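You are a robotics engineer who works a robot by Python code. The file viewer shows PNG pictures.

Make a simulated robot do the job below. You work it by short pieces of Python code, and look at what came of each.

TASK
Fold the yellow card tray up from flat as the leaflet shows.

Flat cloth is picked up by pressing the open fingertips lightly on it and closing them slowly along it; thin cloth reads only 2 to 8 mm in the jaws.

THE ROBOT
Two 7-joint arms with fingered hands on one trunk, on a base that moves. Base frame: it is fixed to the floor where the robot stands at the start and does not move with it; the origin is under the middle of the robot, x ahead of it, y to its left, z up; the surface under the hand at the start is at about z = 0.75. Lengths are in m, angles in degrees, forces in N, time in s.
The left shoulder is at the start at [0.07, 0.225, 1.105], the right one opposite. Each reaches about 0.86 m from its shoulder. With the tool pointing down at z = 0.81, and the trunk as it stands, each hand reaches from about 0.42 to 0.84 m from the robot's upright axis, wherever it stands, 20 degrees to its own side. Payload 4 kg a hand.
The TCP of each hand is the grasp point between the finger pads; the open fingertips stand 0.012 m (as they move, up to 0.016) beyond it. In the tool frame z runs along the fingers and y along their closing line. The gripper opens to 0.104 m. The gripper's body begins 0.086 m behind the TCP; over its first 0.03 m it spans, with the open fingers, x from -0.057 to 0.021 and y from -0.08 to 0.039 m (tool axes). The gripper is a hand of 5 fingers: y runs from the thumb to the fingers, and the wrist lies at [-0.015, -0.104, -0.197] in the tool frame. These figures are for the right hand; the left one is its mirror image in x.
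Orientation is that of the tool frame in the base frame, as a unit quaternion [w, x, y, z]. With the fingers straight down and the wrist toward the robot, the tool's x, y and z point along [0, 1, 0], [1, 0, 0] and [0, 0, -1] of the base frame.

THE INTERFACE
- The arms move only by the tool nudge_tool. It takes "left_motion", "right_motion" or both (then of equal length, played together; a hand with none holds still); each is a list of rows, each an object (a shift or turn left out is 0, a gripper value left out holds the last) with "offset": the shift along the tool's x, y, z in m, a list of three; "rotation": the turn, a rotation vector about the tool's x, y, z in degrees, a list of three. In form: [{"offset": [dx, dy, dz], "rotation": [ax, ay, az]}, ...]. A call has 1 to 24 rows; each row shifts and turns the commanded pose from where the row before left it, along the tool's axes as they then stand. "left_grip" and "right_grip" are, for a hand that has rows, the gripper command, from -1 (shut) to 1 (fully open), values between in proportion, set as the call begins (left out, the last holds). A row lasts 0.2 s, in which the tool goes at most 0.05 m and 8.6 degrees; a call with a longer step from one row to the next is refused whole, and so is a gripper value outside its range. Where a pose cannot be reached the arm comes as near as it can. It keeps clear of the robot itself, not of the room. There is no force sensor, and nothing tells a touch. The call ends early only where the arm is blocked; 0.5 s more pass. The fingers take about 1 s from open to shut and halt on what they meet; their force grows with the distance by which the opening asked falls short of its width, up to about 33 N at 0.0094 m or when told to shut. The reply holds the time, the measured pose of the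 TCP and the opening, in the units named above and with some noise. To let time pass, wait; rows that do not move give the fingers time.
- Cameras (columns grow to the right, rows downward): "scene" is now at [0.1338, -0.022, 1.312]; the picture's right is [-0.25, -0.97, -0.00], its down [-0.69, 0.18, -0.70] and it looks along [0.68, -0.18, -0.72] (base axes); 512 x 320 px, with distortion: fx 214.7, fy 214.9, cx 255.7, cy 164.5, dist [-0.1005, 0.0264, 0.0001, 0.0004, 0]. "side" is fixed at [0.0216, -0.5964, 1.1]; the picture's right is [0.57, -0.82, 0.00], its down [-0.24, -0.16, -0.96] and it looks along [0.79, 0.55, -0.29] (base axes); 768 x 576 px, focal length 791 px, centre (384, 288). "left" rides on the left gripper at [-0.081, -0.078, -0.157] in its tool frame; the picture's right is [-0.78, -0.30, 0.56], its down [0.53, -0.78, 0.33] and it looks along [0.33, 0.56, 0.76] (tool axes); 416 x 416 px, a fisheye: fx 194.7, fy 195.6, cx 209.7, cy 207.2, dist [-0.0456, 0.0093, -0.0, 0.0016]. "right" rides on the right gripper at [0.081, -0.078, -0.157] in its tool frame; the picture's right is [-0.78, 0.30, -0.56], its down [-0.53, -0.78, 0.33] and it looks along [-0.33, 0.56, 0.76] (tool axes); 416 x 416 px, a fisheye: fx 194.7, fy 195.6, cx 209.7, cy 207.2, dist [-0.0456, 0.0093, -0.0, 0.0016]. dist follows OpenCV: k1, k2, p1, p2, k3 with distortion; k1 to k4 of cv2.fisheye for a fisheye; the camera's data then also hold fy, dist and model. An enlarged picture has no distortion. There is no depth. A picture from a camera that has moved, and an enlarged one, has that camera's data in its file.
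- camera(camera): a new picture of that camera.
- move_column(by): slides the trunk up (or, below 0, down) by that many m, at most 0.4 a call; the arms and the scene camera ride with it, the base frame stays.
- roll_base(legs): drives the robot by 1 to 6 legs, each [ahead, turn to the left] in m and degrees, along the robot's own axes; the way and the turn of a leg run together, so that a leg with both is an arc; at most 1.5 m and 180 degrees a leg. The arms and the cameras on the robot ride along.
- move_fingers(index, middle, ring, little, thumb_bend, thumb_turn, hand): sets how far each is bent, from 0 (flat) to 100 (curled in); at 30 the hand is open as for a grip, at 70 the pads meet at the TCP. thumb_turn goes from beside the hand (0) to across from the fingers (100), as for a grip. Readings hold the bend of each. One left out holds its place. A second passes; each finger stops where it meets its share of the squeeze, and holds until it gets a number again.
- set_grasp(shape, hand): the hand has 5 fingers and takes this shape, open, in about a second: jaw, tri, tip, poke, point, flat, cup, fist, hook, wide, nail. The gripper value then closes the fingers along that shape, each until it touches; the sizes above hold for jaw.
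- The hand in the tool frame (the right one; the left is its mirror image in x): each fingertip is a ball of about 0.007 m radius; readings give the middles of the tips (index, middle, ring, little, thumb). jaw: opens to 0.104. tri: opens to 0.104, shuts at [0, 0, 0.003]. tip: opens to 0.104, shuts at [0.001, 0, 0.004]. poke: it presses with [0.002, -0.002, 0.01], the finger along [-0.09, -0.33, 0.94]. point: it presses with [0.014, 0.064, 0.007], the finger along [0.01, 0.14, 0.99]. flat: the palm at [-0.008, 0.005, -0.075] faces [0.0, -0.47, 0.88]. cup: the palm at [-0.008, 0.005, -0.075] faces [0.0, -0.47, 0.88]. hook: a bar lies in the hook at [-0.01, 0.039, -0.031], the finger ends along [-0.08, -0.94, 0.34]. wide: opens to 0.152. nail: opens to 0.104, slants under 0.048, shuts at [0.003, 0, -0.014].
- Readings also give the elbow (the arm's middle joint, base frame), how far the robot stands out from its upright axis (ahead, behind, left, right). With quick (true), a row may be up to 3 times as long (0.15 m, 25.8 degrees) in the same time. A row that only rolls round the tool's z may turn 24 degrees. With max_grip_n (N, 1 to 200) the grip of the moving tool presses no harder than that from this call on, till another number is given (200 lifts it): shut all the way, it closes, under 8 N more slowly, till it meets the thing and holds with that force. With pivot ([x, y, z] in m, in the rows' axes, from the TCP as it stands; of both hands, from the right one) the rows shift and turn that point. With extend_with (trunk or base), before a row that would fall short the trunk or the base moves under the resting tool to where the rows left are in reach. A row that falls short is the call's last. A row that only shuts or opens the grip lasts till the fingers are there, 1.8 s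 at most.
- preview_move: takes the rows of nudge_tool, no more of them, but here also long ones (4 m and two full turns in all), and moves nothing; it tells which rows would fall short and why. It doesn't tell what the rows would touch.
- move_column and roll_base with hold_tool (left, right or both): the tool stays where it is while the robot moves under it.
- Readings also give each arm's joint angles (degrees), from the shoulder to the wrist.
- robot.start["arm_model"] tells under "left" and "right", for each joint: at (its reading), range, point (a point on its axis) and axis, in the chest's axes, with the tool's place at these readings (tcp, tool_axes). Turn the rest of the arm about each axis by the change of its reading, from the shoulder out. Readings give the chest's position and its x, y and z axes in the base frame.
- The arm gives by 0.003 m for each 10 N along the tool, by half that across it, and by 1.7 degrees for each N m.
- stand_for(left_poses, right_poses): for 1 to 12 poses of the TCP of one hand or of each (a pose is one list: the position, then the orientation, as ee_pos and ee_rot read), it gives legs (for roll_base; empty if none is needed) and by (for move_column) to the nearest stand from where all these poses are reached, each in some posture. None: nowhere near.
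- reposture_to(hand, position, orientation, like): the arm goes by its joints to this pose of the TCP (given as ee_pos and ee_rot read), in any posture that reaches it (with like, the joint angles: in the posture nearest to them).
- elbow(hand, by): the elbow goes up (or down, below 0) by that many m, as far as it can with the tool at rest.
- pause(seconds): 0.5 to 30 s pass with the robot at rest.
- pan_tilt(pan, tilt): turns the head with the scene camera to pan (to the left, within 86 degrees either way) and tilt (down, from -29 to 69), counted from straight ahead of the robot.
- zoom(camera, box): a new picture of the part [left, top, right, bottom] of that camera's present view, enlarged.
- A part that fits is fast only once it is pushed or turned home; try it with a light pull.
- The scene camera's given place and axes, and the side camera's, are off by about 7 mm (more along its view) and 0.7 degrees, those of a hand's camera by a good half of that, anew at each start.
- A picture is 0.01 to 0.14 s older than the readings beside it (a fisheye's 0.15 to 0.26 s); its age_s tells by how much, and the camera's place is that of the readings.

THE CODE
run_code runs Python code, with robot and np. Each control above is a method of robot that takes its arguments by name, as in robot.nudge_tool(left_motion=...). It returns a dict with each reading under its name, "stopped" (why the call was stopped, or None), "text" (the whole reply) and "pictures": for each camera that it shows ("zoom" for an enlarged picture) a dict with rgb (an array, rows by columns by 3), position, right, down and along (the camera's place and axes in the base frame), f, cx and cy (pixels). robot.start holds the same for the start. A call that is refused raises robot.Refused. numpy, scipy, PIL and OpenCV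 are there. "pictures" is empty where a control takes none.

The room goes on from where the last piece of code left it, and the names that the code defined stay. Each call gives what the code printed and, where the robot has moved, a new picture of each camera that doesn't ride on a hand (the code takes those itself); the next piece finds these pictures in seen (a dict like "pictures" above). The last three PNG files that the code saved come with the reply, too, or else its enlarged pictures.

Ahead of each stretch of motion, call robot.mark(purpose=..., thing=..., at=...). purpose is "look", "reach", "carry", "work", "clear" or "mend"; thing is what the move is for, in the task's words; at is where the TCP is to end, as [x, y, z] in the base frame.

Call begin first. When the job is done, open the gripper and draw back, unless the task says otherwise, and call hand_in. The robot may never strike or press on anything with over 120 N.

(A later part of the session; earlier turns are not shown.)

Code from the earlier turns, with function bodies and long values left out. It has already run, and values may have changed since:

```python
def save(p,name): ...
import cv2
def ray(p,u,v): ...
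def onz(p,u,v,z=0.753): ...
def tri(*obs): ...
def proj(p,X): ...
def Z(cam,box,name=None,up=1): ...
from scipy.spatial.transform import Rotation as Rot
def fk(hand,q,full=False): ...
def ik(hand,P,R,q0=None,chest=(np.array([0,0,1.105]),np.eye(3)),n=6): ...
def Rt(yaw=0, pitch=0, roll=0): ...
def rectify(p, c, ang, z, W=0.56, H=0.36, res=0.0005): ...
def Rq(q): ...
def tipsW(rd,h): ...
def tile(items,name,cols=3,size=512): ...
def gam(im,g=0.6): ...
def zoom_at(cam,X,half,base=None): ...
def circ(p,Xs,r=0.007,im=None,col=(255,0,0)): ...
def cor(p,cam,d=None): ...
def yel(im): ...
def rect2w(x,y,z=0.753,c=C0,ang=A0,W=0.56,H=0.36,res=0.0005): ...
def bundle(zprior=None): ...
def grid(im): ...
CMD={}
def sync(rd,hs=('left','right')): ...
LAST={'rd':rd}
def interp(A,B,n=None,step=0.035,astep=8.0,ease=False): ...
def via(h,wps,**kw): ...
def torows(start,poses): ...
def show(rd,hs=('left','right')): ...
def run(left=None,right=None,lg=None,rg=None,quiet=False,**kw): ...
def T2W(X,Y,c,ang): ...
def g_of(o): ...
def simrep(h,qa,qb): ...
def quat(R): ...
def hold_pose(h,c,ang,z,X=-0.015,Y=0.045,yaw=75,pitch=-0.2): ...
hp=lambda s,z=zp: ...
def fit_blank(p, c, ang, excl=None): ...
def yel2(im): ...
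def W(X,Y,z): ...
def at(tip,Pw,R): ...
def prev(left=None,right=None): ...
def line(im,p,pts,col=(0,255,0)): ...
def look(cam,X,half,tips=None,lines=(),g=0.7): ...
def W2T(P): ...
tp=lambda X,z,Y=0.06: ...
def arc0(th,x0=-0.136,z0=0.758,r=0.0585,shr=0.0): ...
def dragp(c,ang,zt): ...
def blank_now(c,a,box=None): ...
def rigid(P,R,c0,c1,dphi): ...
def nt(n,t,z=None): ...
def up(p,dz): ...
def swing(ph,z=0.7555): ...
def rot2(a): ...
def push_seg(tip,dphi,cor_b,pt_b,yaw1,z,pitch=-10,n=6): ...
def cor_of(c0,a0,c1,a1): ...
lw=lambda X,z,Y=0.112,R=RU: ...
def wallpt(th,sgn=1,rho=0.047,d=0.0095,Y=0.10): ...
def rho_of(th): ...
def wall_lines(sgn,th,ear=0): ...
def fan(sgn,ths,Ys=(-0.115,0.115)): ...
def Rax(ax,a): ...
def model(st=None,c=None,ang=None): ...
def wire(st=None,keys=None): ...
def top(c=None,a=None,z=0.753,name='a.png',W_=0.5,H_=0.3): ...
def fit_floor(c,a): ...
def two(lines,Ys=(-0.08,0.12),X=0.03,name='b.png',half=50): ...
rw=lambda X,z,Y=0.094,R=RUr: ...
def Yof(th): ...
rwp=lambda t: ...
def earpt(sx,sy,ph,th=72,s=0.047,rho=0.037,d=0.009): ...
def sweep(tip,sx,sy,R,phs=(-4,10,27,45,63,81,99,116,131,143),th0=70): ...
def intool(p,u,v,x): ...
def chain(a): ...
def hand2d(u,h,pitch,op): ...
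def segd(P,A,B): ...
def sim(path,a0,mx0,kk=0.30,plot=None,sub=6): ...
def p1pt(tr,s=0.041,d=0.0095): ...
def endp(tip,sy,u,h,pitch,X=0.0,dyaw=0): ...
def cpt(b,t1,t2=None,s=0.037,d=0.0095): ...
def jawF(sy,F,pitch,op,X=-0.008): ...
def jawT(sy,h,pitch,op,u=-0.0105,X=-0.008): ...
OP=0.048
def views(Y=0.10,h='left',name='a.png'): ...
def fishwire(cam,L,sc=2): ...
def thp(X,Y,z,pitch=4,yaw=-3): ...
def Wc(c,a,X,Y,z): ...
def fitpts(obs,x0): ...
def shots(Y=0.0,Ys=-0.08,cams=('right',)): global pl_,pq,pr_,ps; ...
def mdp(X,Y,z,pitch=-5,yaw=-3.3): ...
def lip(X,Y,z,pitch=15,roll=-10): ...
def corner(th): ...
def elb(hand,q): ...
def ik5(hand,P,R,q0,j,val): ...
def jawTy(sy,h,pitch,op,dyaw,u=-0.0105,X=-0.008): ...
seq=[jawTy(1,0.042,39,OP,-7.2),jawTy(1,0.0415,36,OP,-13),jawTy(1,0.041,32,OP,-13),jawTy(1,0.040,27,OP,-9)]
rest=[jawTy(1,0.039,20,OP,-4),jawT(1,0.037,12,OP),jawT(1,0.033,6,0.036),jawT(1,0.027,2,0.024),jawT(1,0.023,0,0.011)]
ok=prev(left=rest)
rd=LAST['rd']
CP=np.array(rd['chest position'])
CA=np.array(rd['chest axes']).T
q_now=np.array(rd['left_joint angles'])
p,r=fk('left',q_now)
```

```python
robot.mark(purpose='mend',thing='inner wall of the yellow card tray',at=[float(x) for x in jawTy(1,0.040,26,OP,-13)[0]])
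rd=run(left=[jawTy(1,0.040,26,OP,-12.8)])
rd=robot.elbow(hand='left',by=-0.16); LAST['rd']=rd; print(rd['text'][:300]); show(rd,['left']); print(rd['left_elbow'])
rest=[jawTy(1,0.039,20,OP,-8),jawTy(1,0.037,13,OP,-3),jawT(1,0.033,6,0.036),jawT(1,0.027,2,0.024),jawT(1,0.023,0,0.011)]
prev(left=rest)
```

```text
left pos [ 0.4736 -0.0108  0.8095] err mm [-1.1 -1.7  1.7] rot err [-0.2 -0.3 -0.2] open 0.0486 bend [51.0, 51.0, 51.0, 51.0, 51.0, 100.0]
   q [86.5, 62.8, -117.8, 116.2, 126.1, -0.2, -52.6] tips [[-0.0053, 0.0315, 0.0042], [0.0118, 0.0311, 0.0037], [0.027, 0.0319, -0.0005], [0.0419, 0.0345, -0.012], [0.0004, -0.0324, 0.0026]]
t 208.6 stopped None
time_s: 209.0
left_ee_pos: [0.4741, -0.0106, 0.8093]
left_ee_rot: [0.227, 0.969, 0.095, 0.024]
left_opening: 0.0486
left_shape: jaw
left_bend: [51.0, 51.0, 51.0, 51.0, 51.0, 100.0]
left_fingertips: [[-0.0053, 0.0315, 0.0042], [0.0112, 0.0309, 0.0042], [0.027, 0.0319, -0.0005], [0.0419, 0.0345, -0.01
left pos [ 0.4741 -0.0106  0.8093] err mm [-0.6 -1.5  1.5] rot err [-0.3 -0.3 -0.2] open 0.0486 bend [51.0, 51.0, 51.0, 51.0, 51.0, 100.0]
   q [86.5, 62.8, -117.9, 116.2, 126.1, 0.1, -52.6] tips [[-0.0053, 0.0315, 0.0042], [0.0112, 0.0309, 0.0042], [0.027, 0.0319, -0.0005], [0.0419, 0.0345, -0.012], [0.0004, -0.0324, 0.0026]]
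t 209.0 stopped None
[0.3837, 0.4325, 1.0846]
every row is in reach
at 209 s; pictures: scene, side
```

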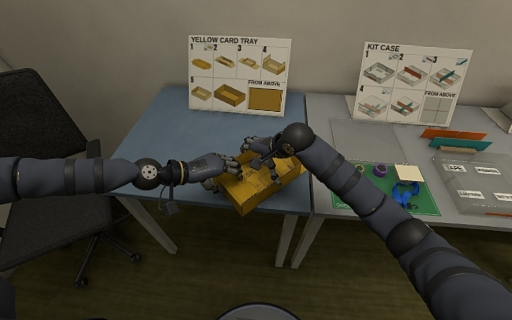

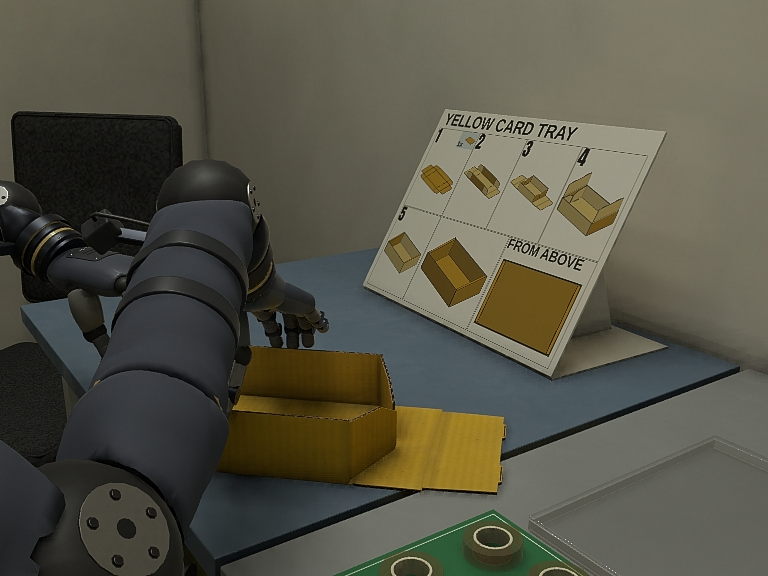

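```python
q_now=np.array(rd['left_joint angles'])
for pit,dy in ((22,-13),(22,-15),(22,-17),(20,-15),(20,-18)):
    P,R=jawTy(1,0.039,pit,OP,dy); q0=q_now.copy(); q0[5]=-6
    q,e=ik5('left',P,R,q0,2,-118); print(pit,dy,q.round(0),round(e,2))
seq=[jawTy(1,0.0395,23,OP,-15),jawTy(1,0.039,20,OP,-16)]
if prev(left=seq+[jawTy(1,0.037,13,OP,-9),jawTy(1,0.033,6,0.036,-3),jawT(1,0.027,2,0.024),jawT(1,0.023,0,0.011)]):
    robot.mark(purpose='work',thing='inner wall of the yellow card tray',at=[float(x) for x in seq[-1][0]])
    rd=run(left=seq); show(rd,['right'])
    views()
```

```text
22 -13 [  88.   61. -118.  116.   72.   -5.    3.] 0.0
22 -15 [  88.   61. -118.  114.  104.   -5.  -30.] 0.0
22 -17 [  88.   60. -118.  113.  126.   -7.  -52.] 0.0
20 -15 [  89.   60. -118.  114.   93.   -7.  -18.] 0.0
20 -18 [  89.   60. -118.  112.  119.   -9.  -45.] 0.0
every row is in reach
left pos [ 0.4758 -0.0107  0.8067] err mm [-1.3 -0.7  2.8] rot err [-0.1  0.  -0.2] open 0.0481 bend [51.0, 53.0, 51.0, 51.0, 51.0, 100.0]
   q [97.7, 57.0, -128.6, 114.0, 127.7, -3.2, -49.0] tips [[-0.0053, 0.0315, 0.0042], [0.011, 0.0293, 0.0037], [0.027, 0.0319, -0.0005], [0.0419, 0.0345, -0.012], [-0.0014, -0.0333, 0.0032]]
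t 209.9 stopped None
right pos [ 0.5142 -0.1116  0.7959] err mm [-1.4  0.7  4.1] rot err [-0.3  0.   0.3] open 0.1515 bend [15.0, 16.0, 13.0, 0.0, 0.0, 100.0]
   q [47.4, 12.4, -53.0, 92.6, 37.3, -73.2, 13.2] tips [[0.0059, 0.0814, -0.0146], [-0.0115, 0.0826, -0.0132], [-0.0273, 0.084, -0.0171], [-0.0462, 0.0773, -0.0376], [-0.0004, -0.0843, -0.0159]]
t 209.9 stopped None
[[-0.0147  0.0711  0.8136]
 [ 0.0016  0.0688  0.8133]
 [ 0.0167  0.0633  0.8181]
 [ 0.0314  0.0606  0.8298]
 [ 0.0061  0.1288  0.7923]]
at 210 s; pictures: scene, side, a.png
```

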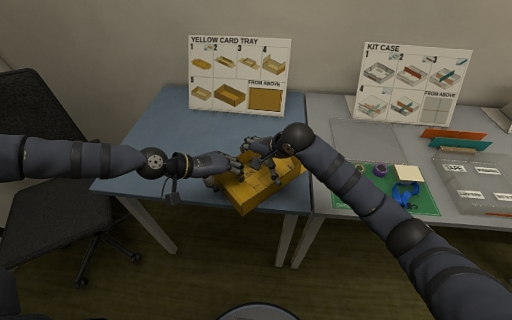

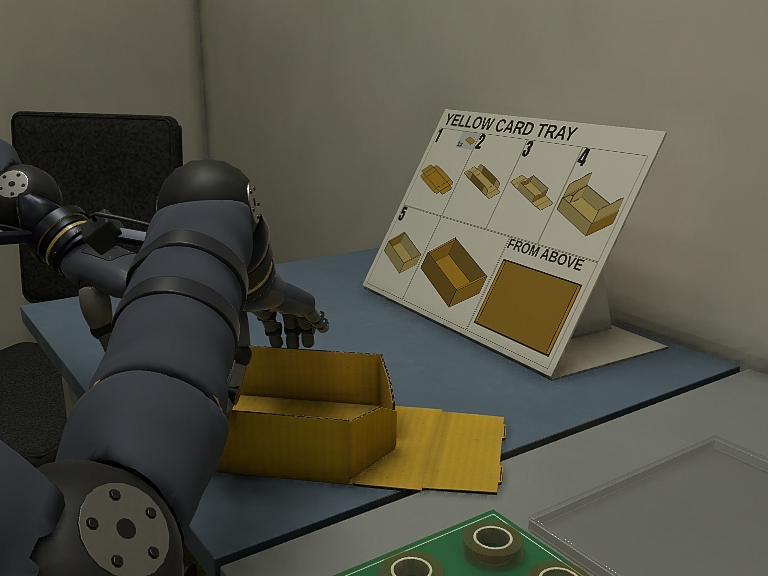

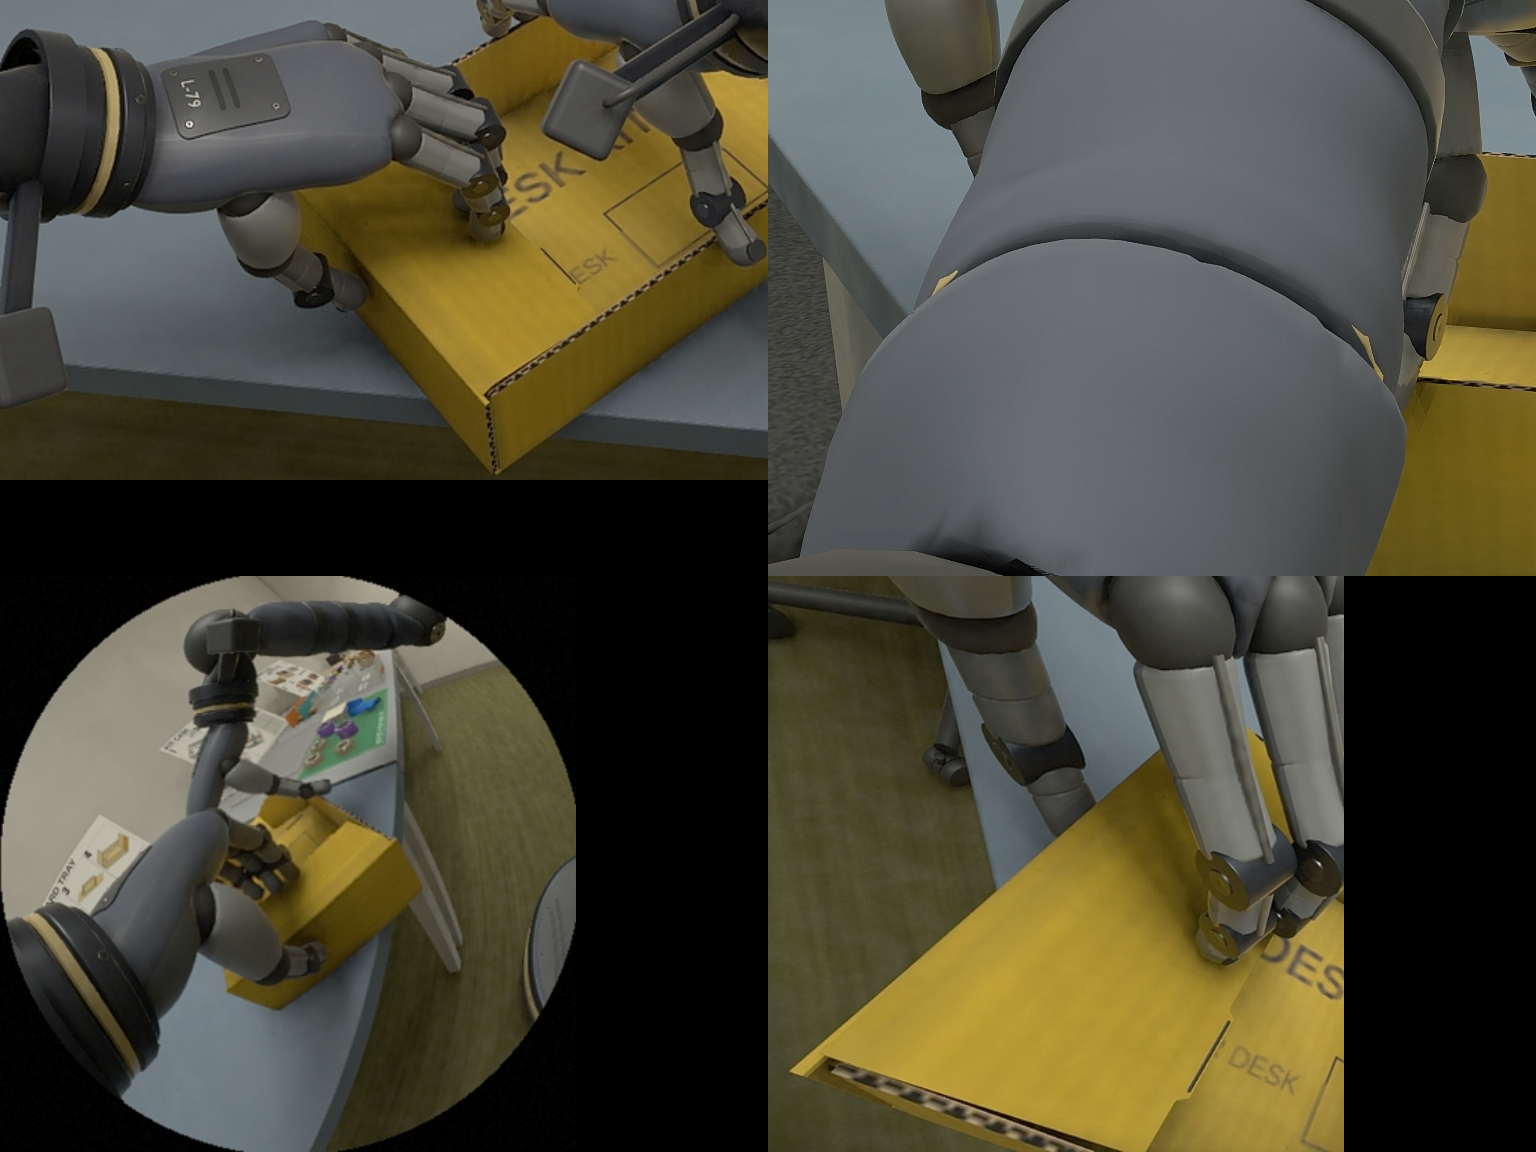

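```python
rd=robot.elbow(hand='left',by=-0.14); LAST['rd']=rd; show(rd,['left']); print(rd['left_elbow'])
seq=[jawTy(1,0.038,15,OP,-10),jawTy(1,0.037,10,OP,-4)]
if rd['left_joint angles'][5]<-8 and prev(left=seq+[jawTy(1,0.033,6,0.036,-1),jawT(1,0.027,2,0.024),jawT(1,0.023,0,0.011)]):
    robot.mark(purpose='work',thing='inner wall of the yellow card tray',at=[float(x) for x in seq[-1][0]])
    rd=run(left=seq); show(rd,['right'])
    views()
```

```text
left pos [ 0.4773 -0.0104  0.8057] err mm [ 0.2 -0.4  1.8] rot err [0.1 0.3 0. ] open 0.0481 bend [51.0, 51.0, 51.0, 51.0, 50.0, 100.0]
   q [43.3, 59.6, -60.9, 113.9, 84.0, -32.4, -22.8] tips [[-0.0053, 0.0315, 0.0042], [0.0112, 0.0325, 0.0036], [0.027, 0.0319, -0.0005], [0.0419, 0.0345, -0.012], [0.0002, -0.0326, 0.0027]]
t 212.1 stopped None
[0.3462, 0.4376, 0.9815]
every row is in reach
left pos [ 0.4707 -0.0154  0.799 ] err mm [-1.2 -1.5  2.2] rot err [-0.3  0.1  0. ] open 0.0482 bend [51.0, 51.0, 51.0, 51.0, 51.0, 100.0]
   q [44.8, 55.2, -61.3, 119.5, 55.8, -46.2, 11.6] tips [[-0.0053, 0.0315, 0.0042], [0.0111, 0.0317, 0.0039], [0.027, 0.0319, -0.0005], [0.0419, 0.0345, -0.012], [0.001, -0.0322, 0.0026]]
t 212.8 stopped None
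right pos [ 0.5143 -0.1118  0.7959] err mm [-1.3  0.5  4.1] rot err [-0.3  0.   0.3] open 0.1518 bend [14.0, 16.0, 13.0, 0.0, 0.0, 100.0]
   q [47.3, 12.2, -52.8, 92.5, 37.3, -73.4, 13.0] tips [[0.006, 0.0835, -0.0147], [-0.0115, 0.0826, -0.0132], [-0.0273, 0.084, -0.0171], [-0.0462, 0.0773, -0.0376], [-0.0003, -0.0837, -0.0147]]
t 212.8 stopped None
[[-0.015   0.066   0.8005]
 [ 0.0013  0.0647  0.8008]
 [ 0.0172  0.0642  0.8051]
 [ 0.0321  0.0626  0.8168]
 [-0.0044  0.1284  0.7907]]
at 213 s; pictures: scene, side, a.png
```

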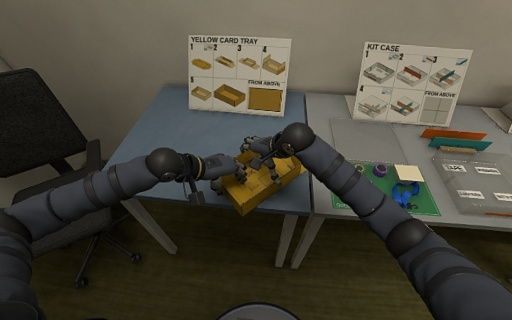

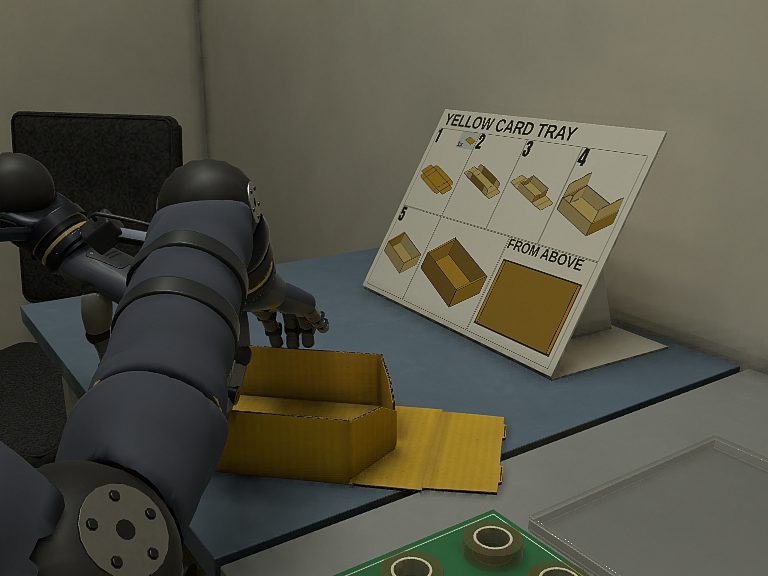

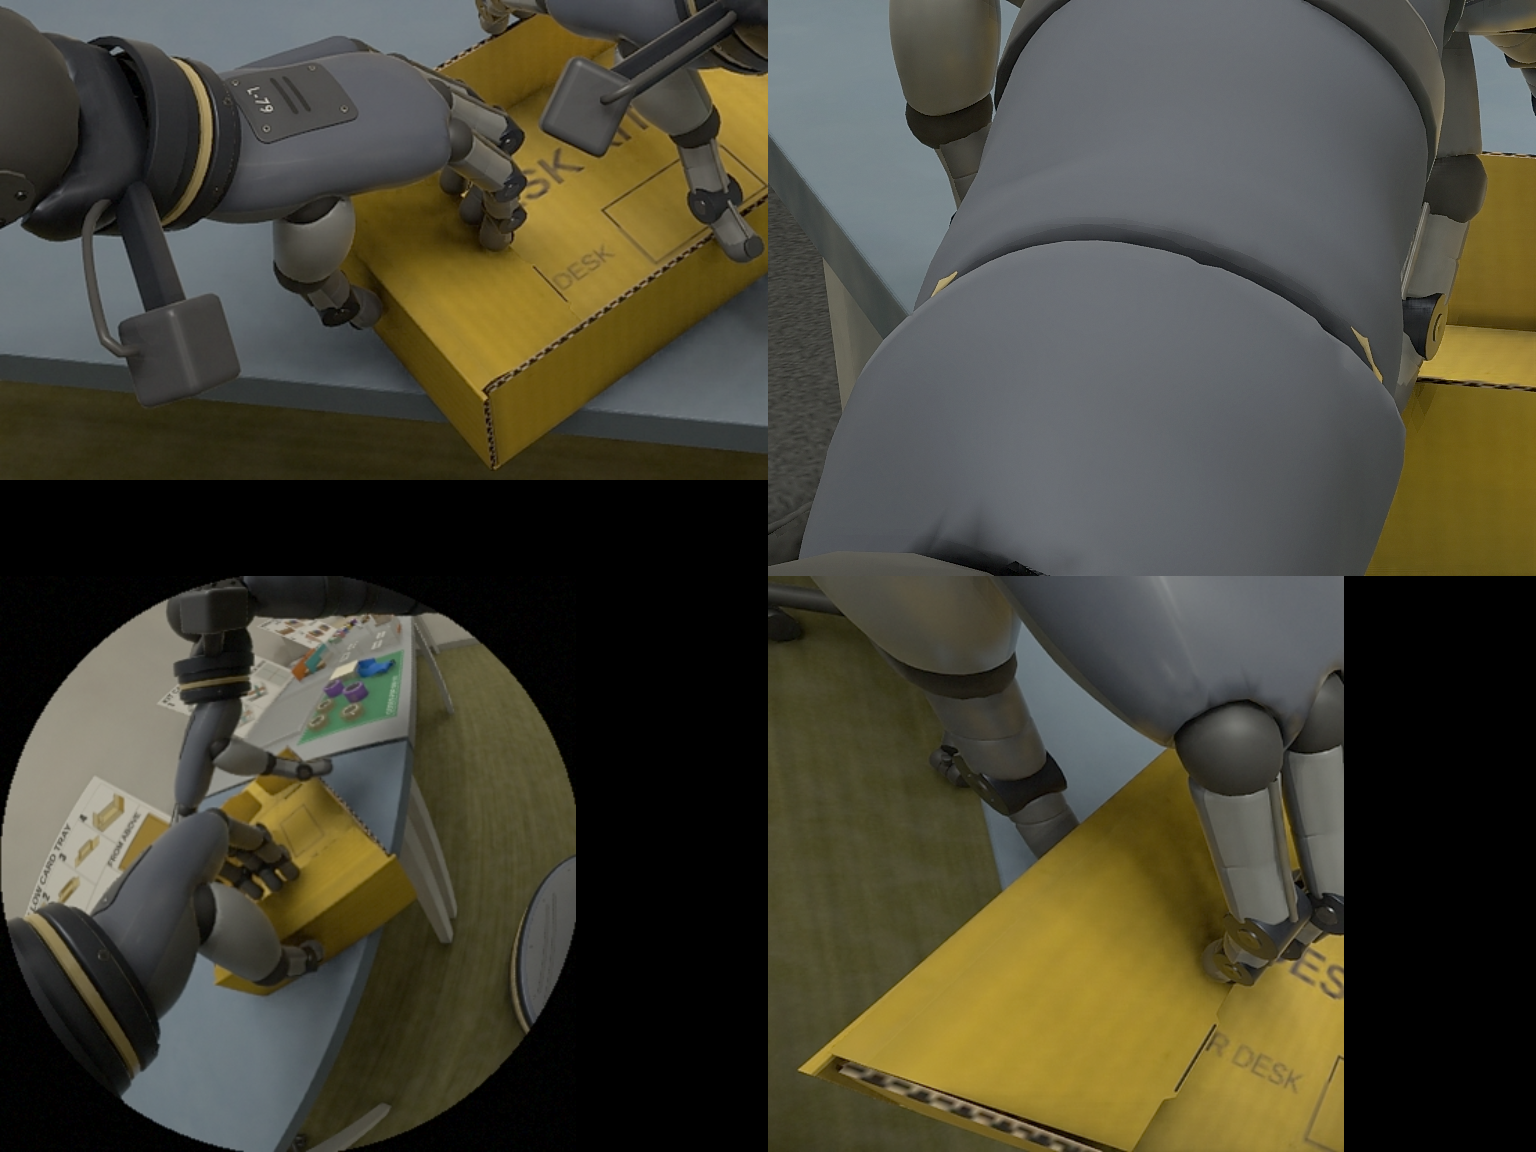

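```python
robot.mark(purpose='work',thing='inner wall of the yellow card tray',at=[float(x) for x in jawT(1,0.027,2,0.024)[0]])
rd=run(left=[jawTy(1,0.034,7,0.037,-1),jawT(1,0.032,5,0.037)],lg=g_of(0.037)); print(W2T(tipsW(rd,'left')).round(4))
if not rd['stopped'] and abs(rd['left_ee_pos'][2]-CMD['left'][0][2])<0.008:
    rd=run(left=[jawT(1,0.028,3,0.025),jawT(1,0.027,2,0.025)],lg=g_of(0.025))
show(rd,['right'])
views()
```

```text
left pos [ 0.4666 -0.0115  0.789 ] err mm [-1.4 -1.   0.3] rot err [-0.1 -0.1 -0. ] open 0.0412 bend [53.0, 52.0, 56.0, 56.0, 56.0, 100.0]
   q [45.3, 53.0, -61.8, 120.1, 51.4, -53.8, 18.0] tips [[-0.0061, 0.0285, 0.0037], [0.011, 0.03, 0.0037], [0.0267, 0.0266, 0.0004], [0.0418, 0.0283, -0.0121], [-0.0013, -0.0246, 0.0021]]
t 213.7 stopped None
[[-0.0158  0.0738  0.7879]
 [ 0.0013  0.0723  0.788 ]
 [ 0.017   0.076   0.791 ]
 [ 0.0321  0.0754  0.8036]
 [-0.011   0.1268  0.7847]]
left pos [ 0.4641 -0.007   0.7838] err mm [-1.5 -1.8  1.6] rot err [-0.1 -0.2 -0.1] open 0.0313 bend [57.0, 57.0, 57.0, 60.0, 59.0, 100.0]
   q [46.3, 52.3, -62.6, 119.4, 52.6, -56.7, 17.6] tips [[-0.0057, 0.0241, 0.0047], [0.0106, 0.025, 0.0035], [0.0269, 0.0245, -0.0001], [0.0417, 0.0229, -0.0118], [-0.0008, -0.0186, 0.0017]]
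t 214.7 stopped None
right pos [ 0.5143 -0.1116  0.7958] err mm [-1.3  0.7  4. ] rot err [-0.1  0.   0.4] open 0.1519 bend [14.0, 16.0, 13.0, 0.0, 0.0, 100.0]
   q [47.3, 12.3, -52.8, 92.6, 37.3, -73.3, 13.0] tips [[0.0059, 0.083, -0.0153], [-0.0113, 0.0837, -0.0132], [-0.0273, 0.084, -0.0171], [-0.0462, 0.0773, -0.0376], [0.0, -0.0837, -0.0155]]
t 214.7 stopped None
[[-0.0159  0.0834  0.78  ]
 [ 0.0004  0.0825  0.7813]
 [ 0.0167  0.0831  0.7849]
 [ 0.0315  0.0851  0.7965]
 [-0.0109  0.1262  0.7814]]
at 215 s; pictures: scene, side, a.png
```

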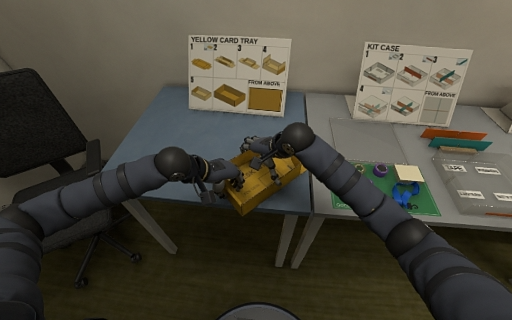

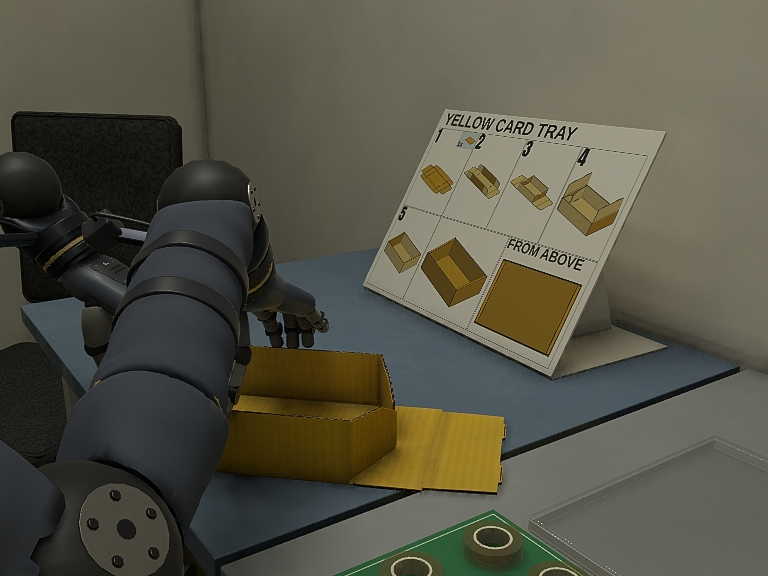

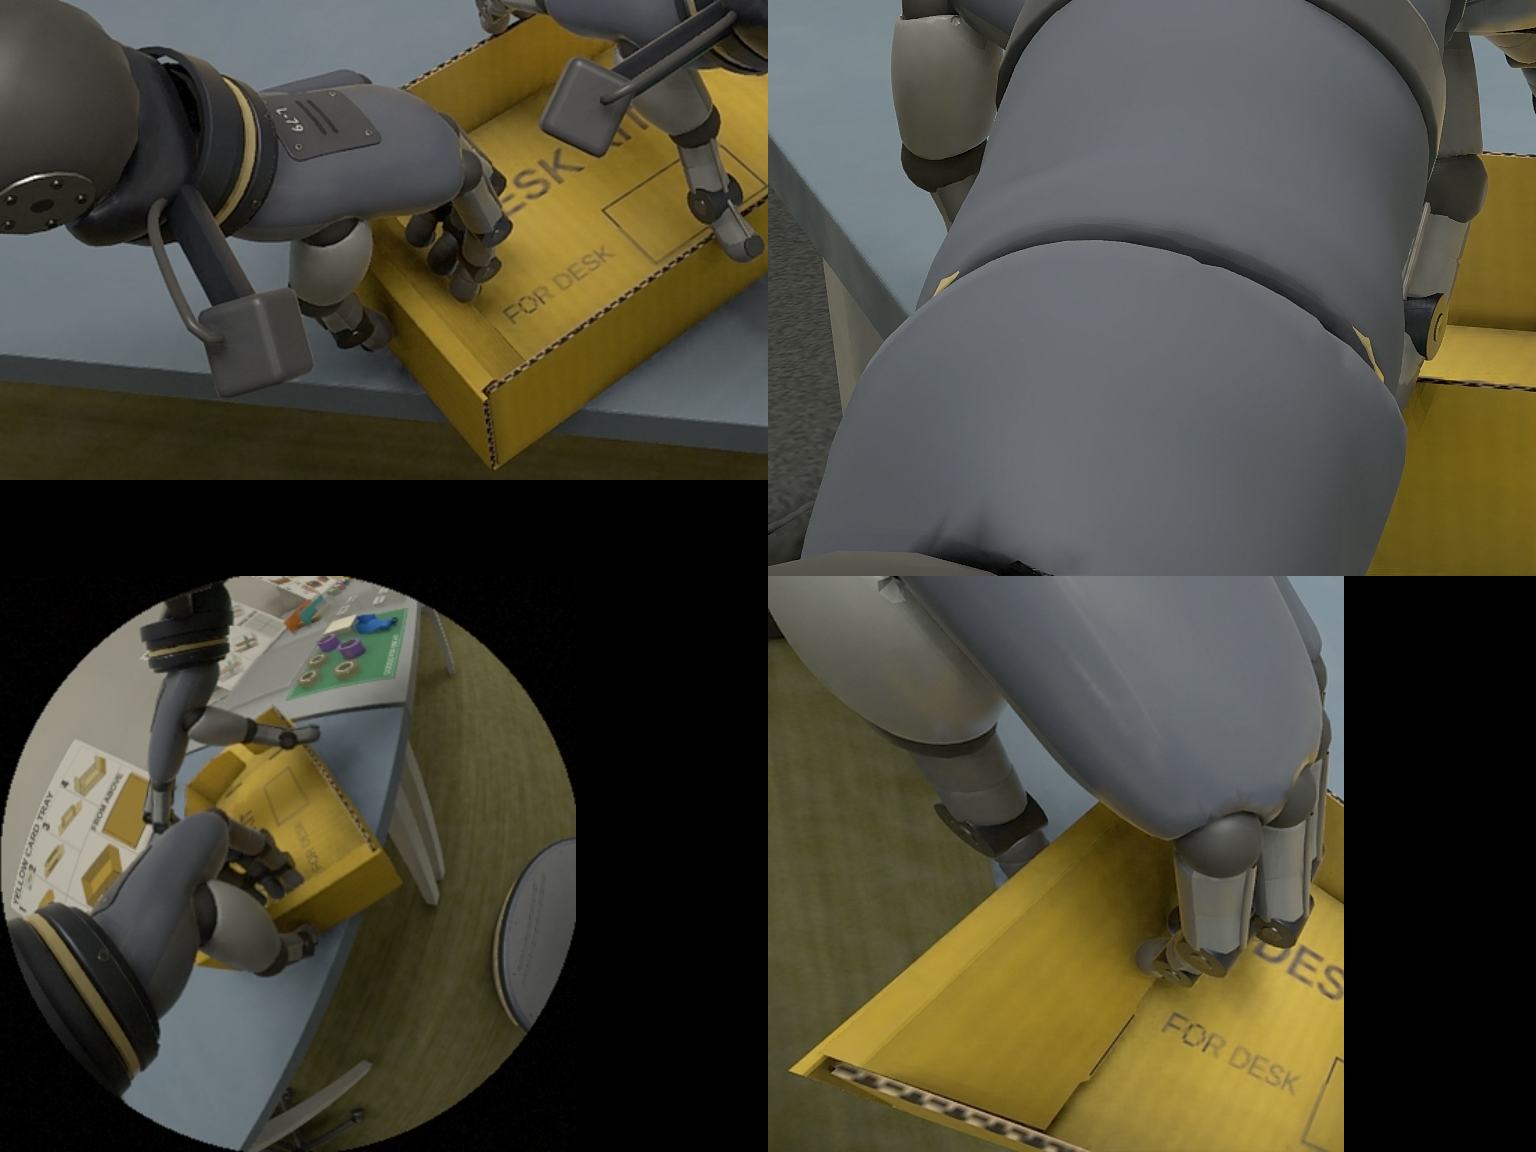

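```python
robot.mark(purpose='work',thing='inner wall of the yellow card tray',at=[float(x) for x in jawT(1,0.023,0,0.011)[0]])
rd=run(left=[jawT(1,0.025,1,0.016),jawT(1,0.024,0,0.016)],lg=g_of(0.013)); print(W2T(tipsW(rd,'left')).round(4))
if not rd['stopped'] and abs(rd['left_ee_pos'][2]-CMD['left'][0][2])<0.008:
    rd=run(left=[jawT(1,0.023,0,0.011),jawT(1,0.023,0,0.010)],lg=-1)
show(rd,['right'])
views()
```

```text
left pos [ 0.4631 -0.0006  0.7798] err mm [-0.7  0.6  1.3] rot err [ 0.2  0.2 -0.1] open 0.022 bend [64.0, 63.0, 61.0, 64.0, 62.0, 100.0]
   q [46.9, 52.2, -63.0, 119.1, 53.6, -58.8, 17.3] tips [[-0.0067, 0.0163, 0.0033], [0.0105, 0.0165, 0.0023], [0.0264, 0.019, 0.0], [0.0432, 0.0169, -0.0122], [-0.0009, -0.0119, 0.0008]]
t 215.8 stopped None
[[-0.0151  0.0976  0.7764]
 [ 0.0021  0.0974  0.7774]
 [ 0.018   0.0949  0.7797]
 [ 0.0348  0.0969  0.7919]
 [-0.0093  0.1258  0.7791]]
left pos [ 0.4614 -0.0002  0.7798] err mm [-1.2 -1.7  2.3] rot err [ 0.2  0.  -0.1] open 0.0137 bend [68.0, 67.0, 64.0, 67.0, 66.0, 100.0]
   q [46.6, 52.6, -63.0, 119.5, 53.5, -58.6, 17.3] tips [[-0.0059, 0.0114, 0.0032], [0.0113, 0.0131, 0.0023], [0.0269, 0.0161, -0.0011], [0.0426, 0.0126, -0.0121], [-0.0007, -0.0063, 0.001]]
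t 216.8 stopped None
right pos [ 0.5174 -0.111   0.796 ] err mm [1.8 1.3 4.2] rot err [-0.2 -0.2  0.1] open 0.1519 bend [14.0, 16.0, 13.0, 0.0, 0.0, 100.0]
   q [47.3, 12.3, -52.8, 92.6, 37.2, -73.2, 12.9] tips [[0.0057, 0.0817, -0.0145], [-0.011, 0.0831, -0.0134], [-0.0273, 0.084, -0.0171], [-0.0462, 0.0773, -0.0376], [0.0, -0.0837, -0.0155]]
t 216.8 stopped None
[[-0.0157  0.1036  0.7766]
 [ 0.0015  0.1018  0.7775]
 [ 0.0171  0.0988  0.7809]
 [ 0.0328  0.1022  0.7919]
 [-0.0105  0.1213  0.7788]]
at 217 s; pictures: scene, side, a.png
```

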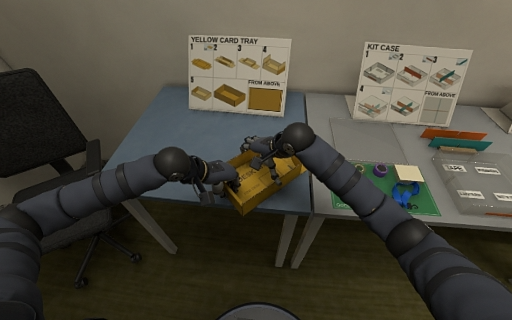

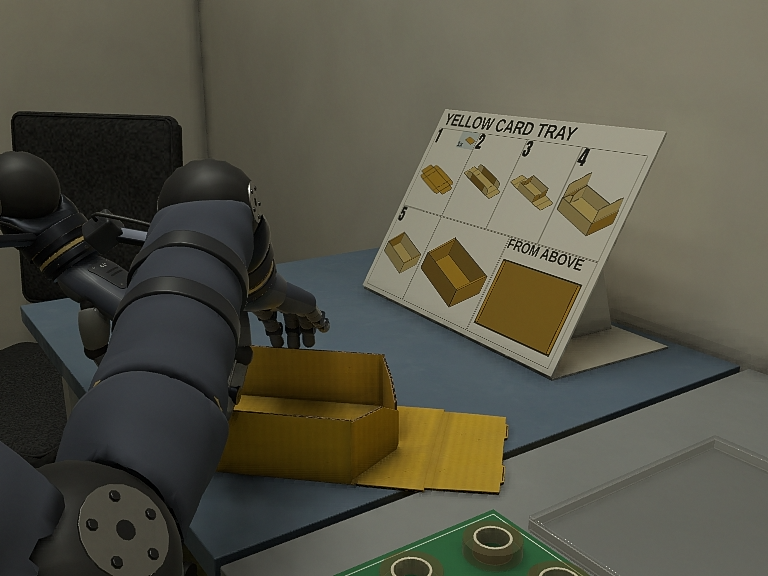

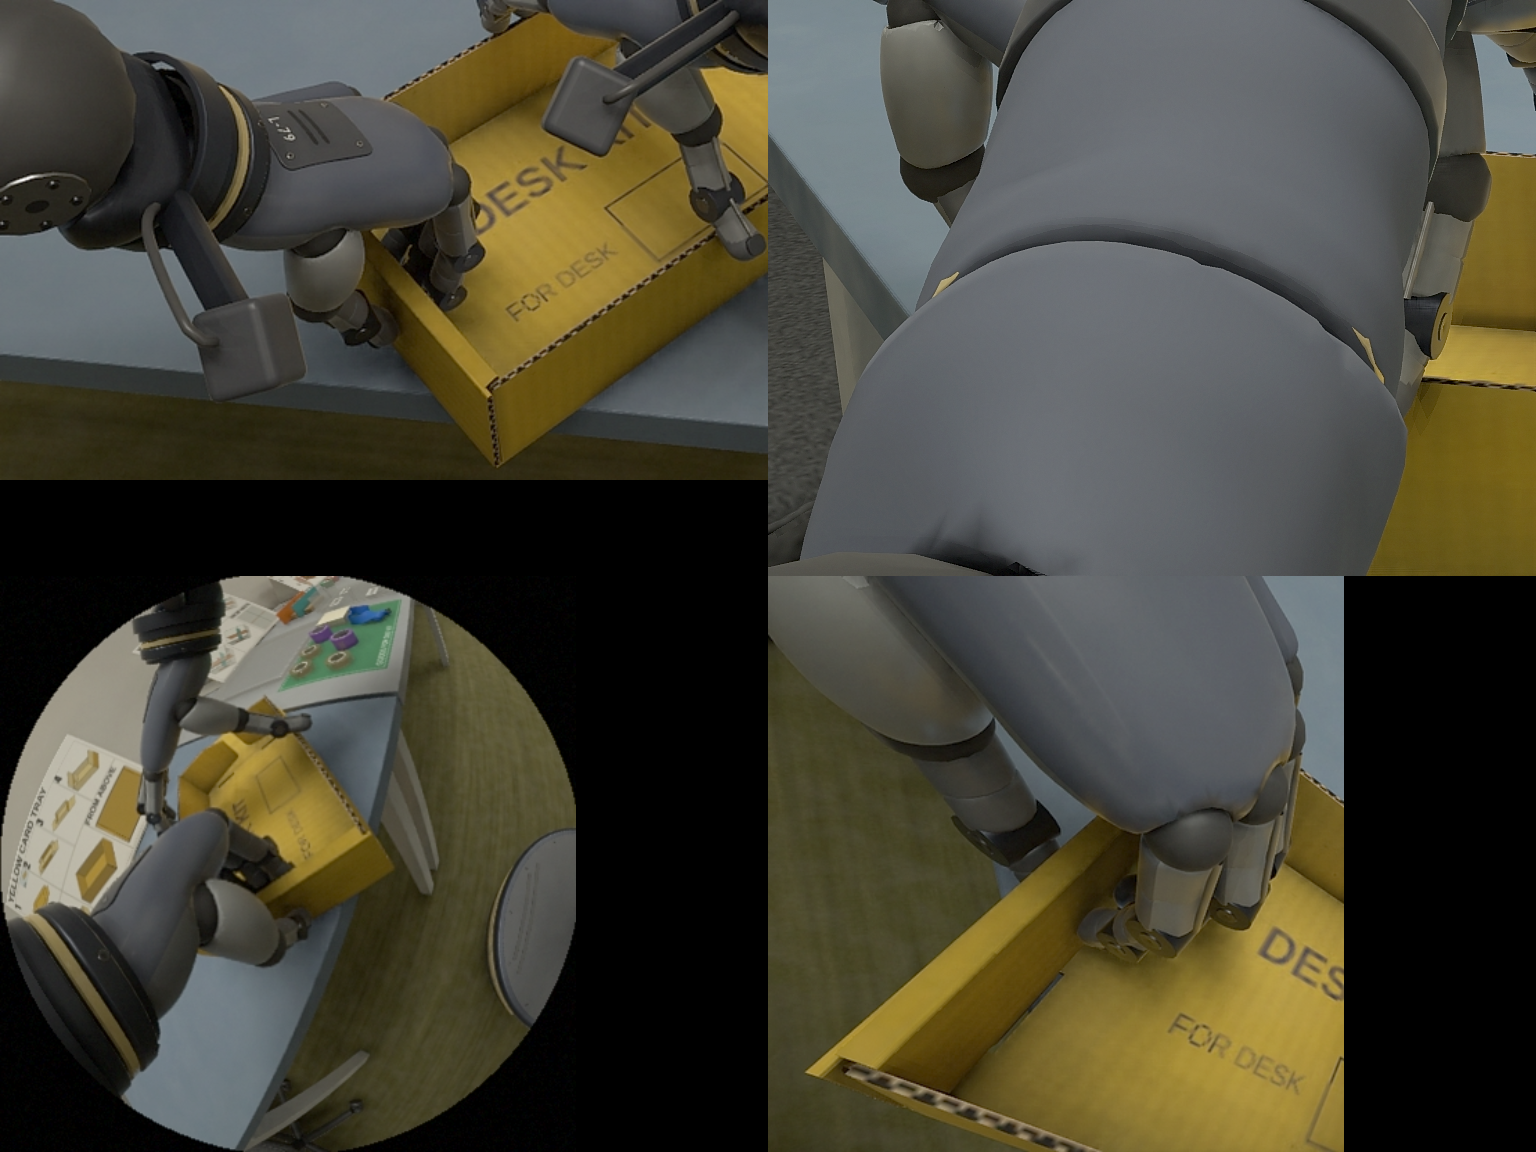

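```python
a=look('right',W(-0.04,0.108,0.755),22,g=0.55); b=look('right',W(-0.07,0.114,0.81),22,g=0.6)
c=look('scene',W(-0.06,0.114,0.79),16,g=0.6); d=look('left',W(-0.07,0.116,0.80),30,g=0.6)
tile([cv2.resize(a,(700,700),interpolation=cv2.INTER_CUBIC),cv2.resize(b,(700,700),interpolation=cv2.INTER_CUBIC),cv2.resize(c,(768,480)),cv2.resize(d,(600,600))],'a.png',2)
```

```text
at 217 s; pictures: a.png
```

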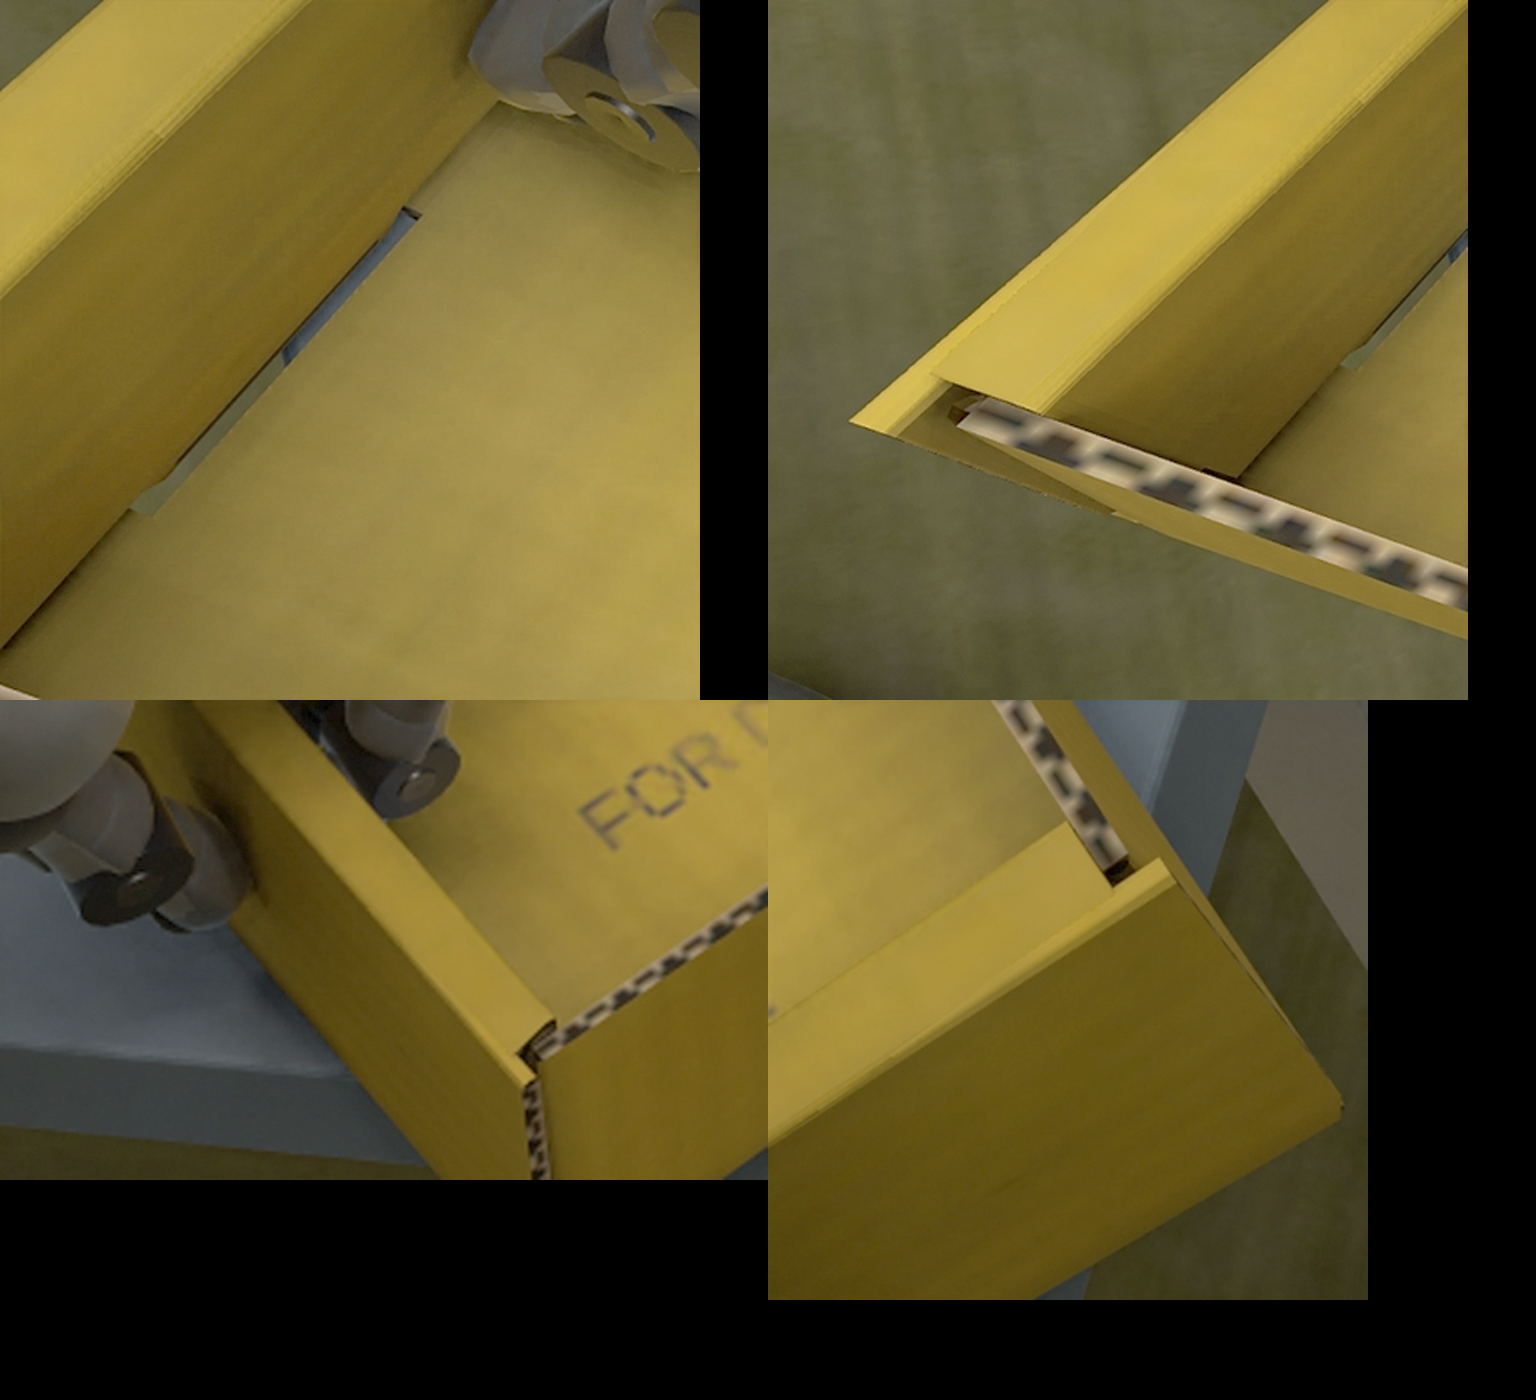

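```python
seq=[jawT(1,0.020,-3,0.010),jawT(1,0.017,-6,0.010),jawT(1,0.016,-7,0.010)]
if prev(left=seq):
    robot.mark(purpose='work',thing='tabs of the inner wall',at=[float(x) for x in seq[-1][0]])
    rd=run(left=seq); print(W2T(tipsW(rd,'left')).round(4))
    a=look('right',W(-0.04,0.108,0.755),22,g=0.55); b=look('right',W(-0.07,0.114,0.81),22,g=0.6)
    c=look('scene',W(-0.06,0.114,0.79),16,g=0.6); d=look('left',W(-0.07,0.116,0.80),30,g=0.6)
    tile([cv2.resize(a,(700,700),interpolation=cv2.INTER_CUBIC),cv2.resize(b,(700,700),interpolation=cv2.INTER_CUBIC),cv2.resize(c,(768,480)),cv2.resize(d,(600,600))],'a.png',2)
```

```text
every row is in reach
left pos [ 0.4613 -0.0007  0.7787] err mm [-1.4 -1.9  9.7] rot err [-0.3 -0.3 -0.1] open 0.0106 bend [70.0, 69.0, 68.0, 70.0, 67.0, 100.0]
   q [50.4, 48.6, -64.4, 116.2, 56.6, -66.5, 16.7] tips [[-0.007, 0.0094, 0.0031], [0.0114, 0.0108, 0.002], [0.0276, 0.0114, -0.0013], [0.0417, 0.0101, -0.012], [-0.0007, -0.0084, 0.0019]]
t 217.9 stopped None
[[-0.0171  0.1056  0.7745]
 [ 0.0013  0.104   0.7755]
 [ 0.0175  0.103   0.7787]
 [ 0.0315  0.103   0.7895]
 [-0.0108  0.1231  0.7778]]
at 218 s; pictures: scene, side, a.png
```

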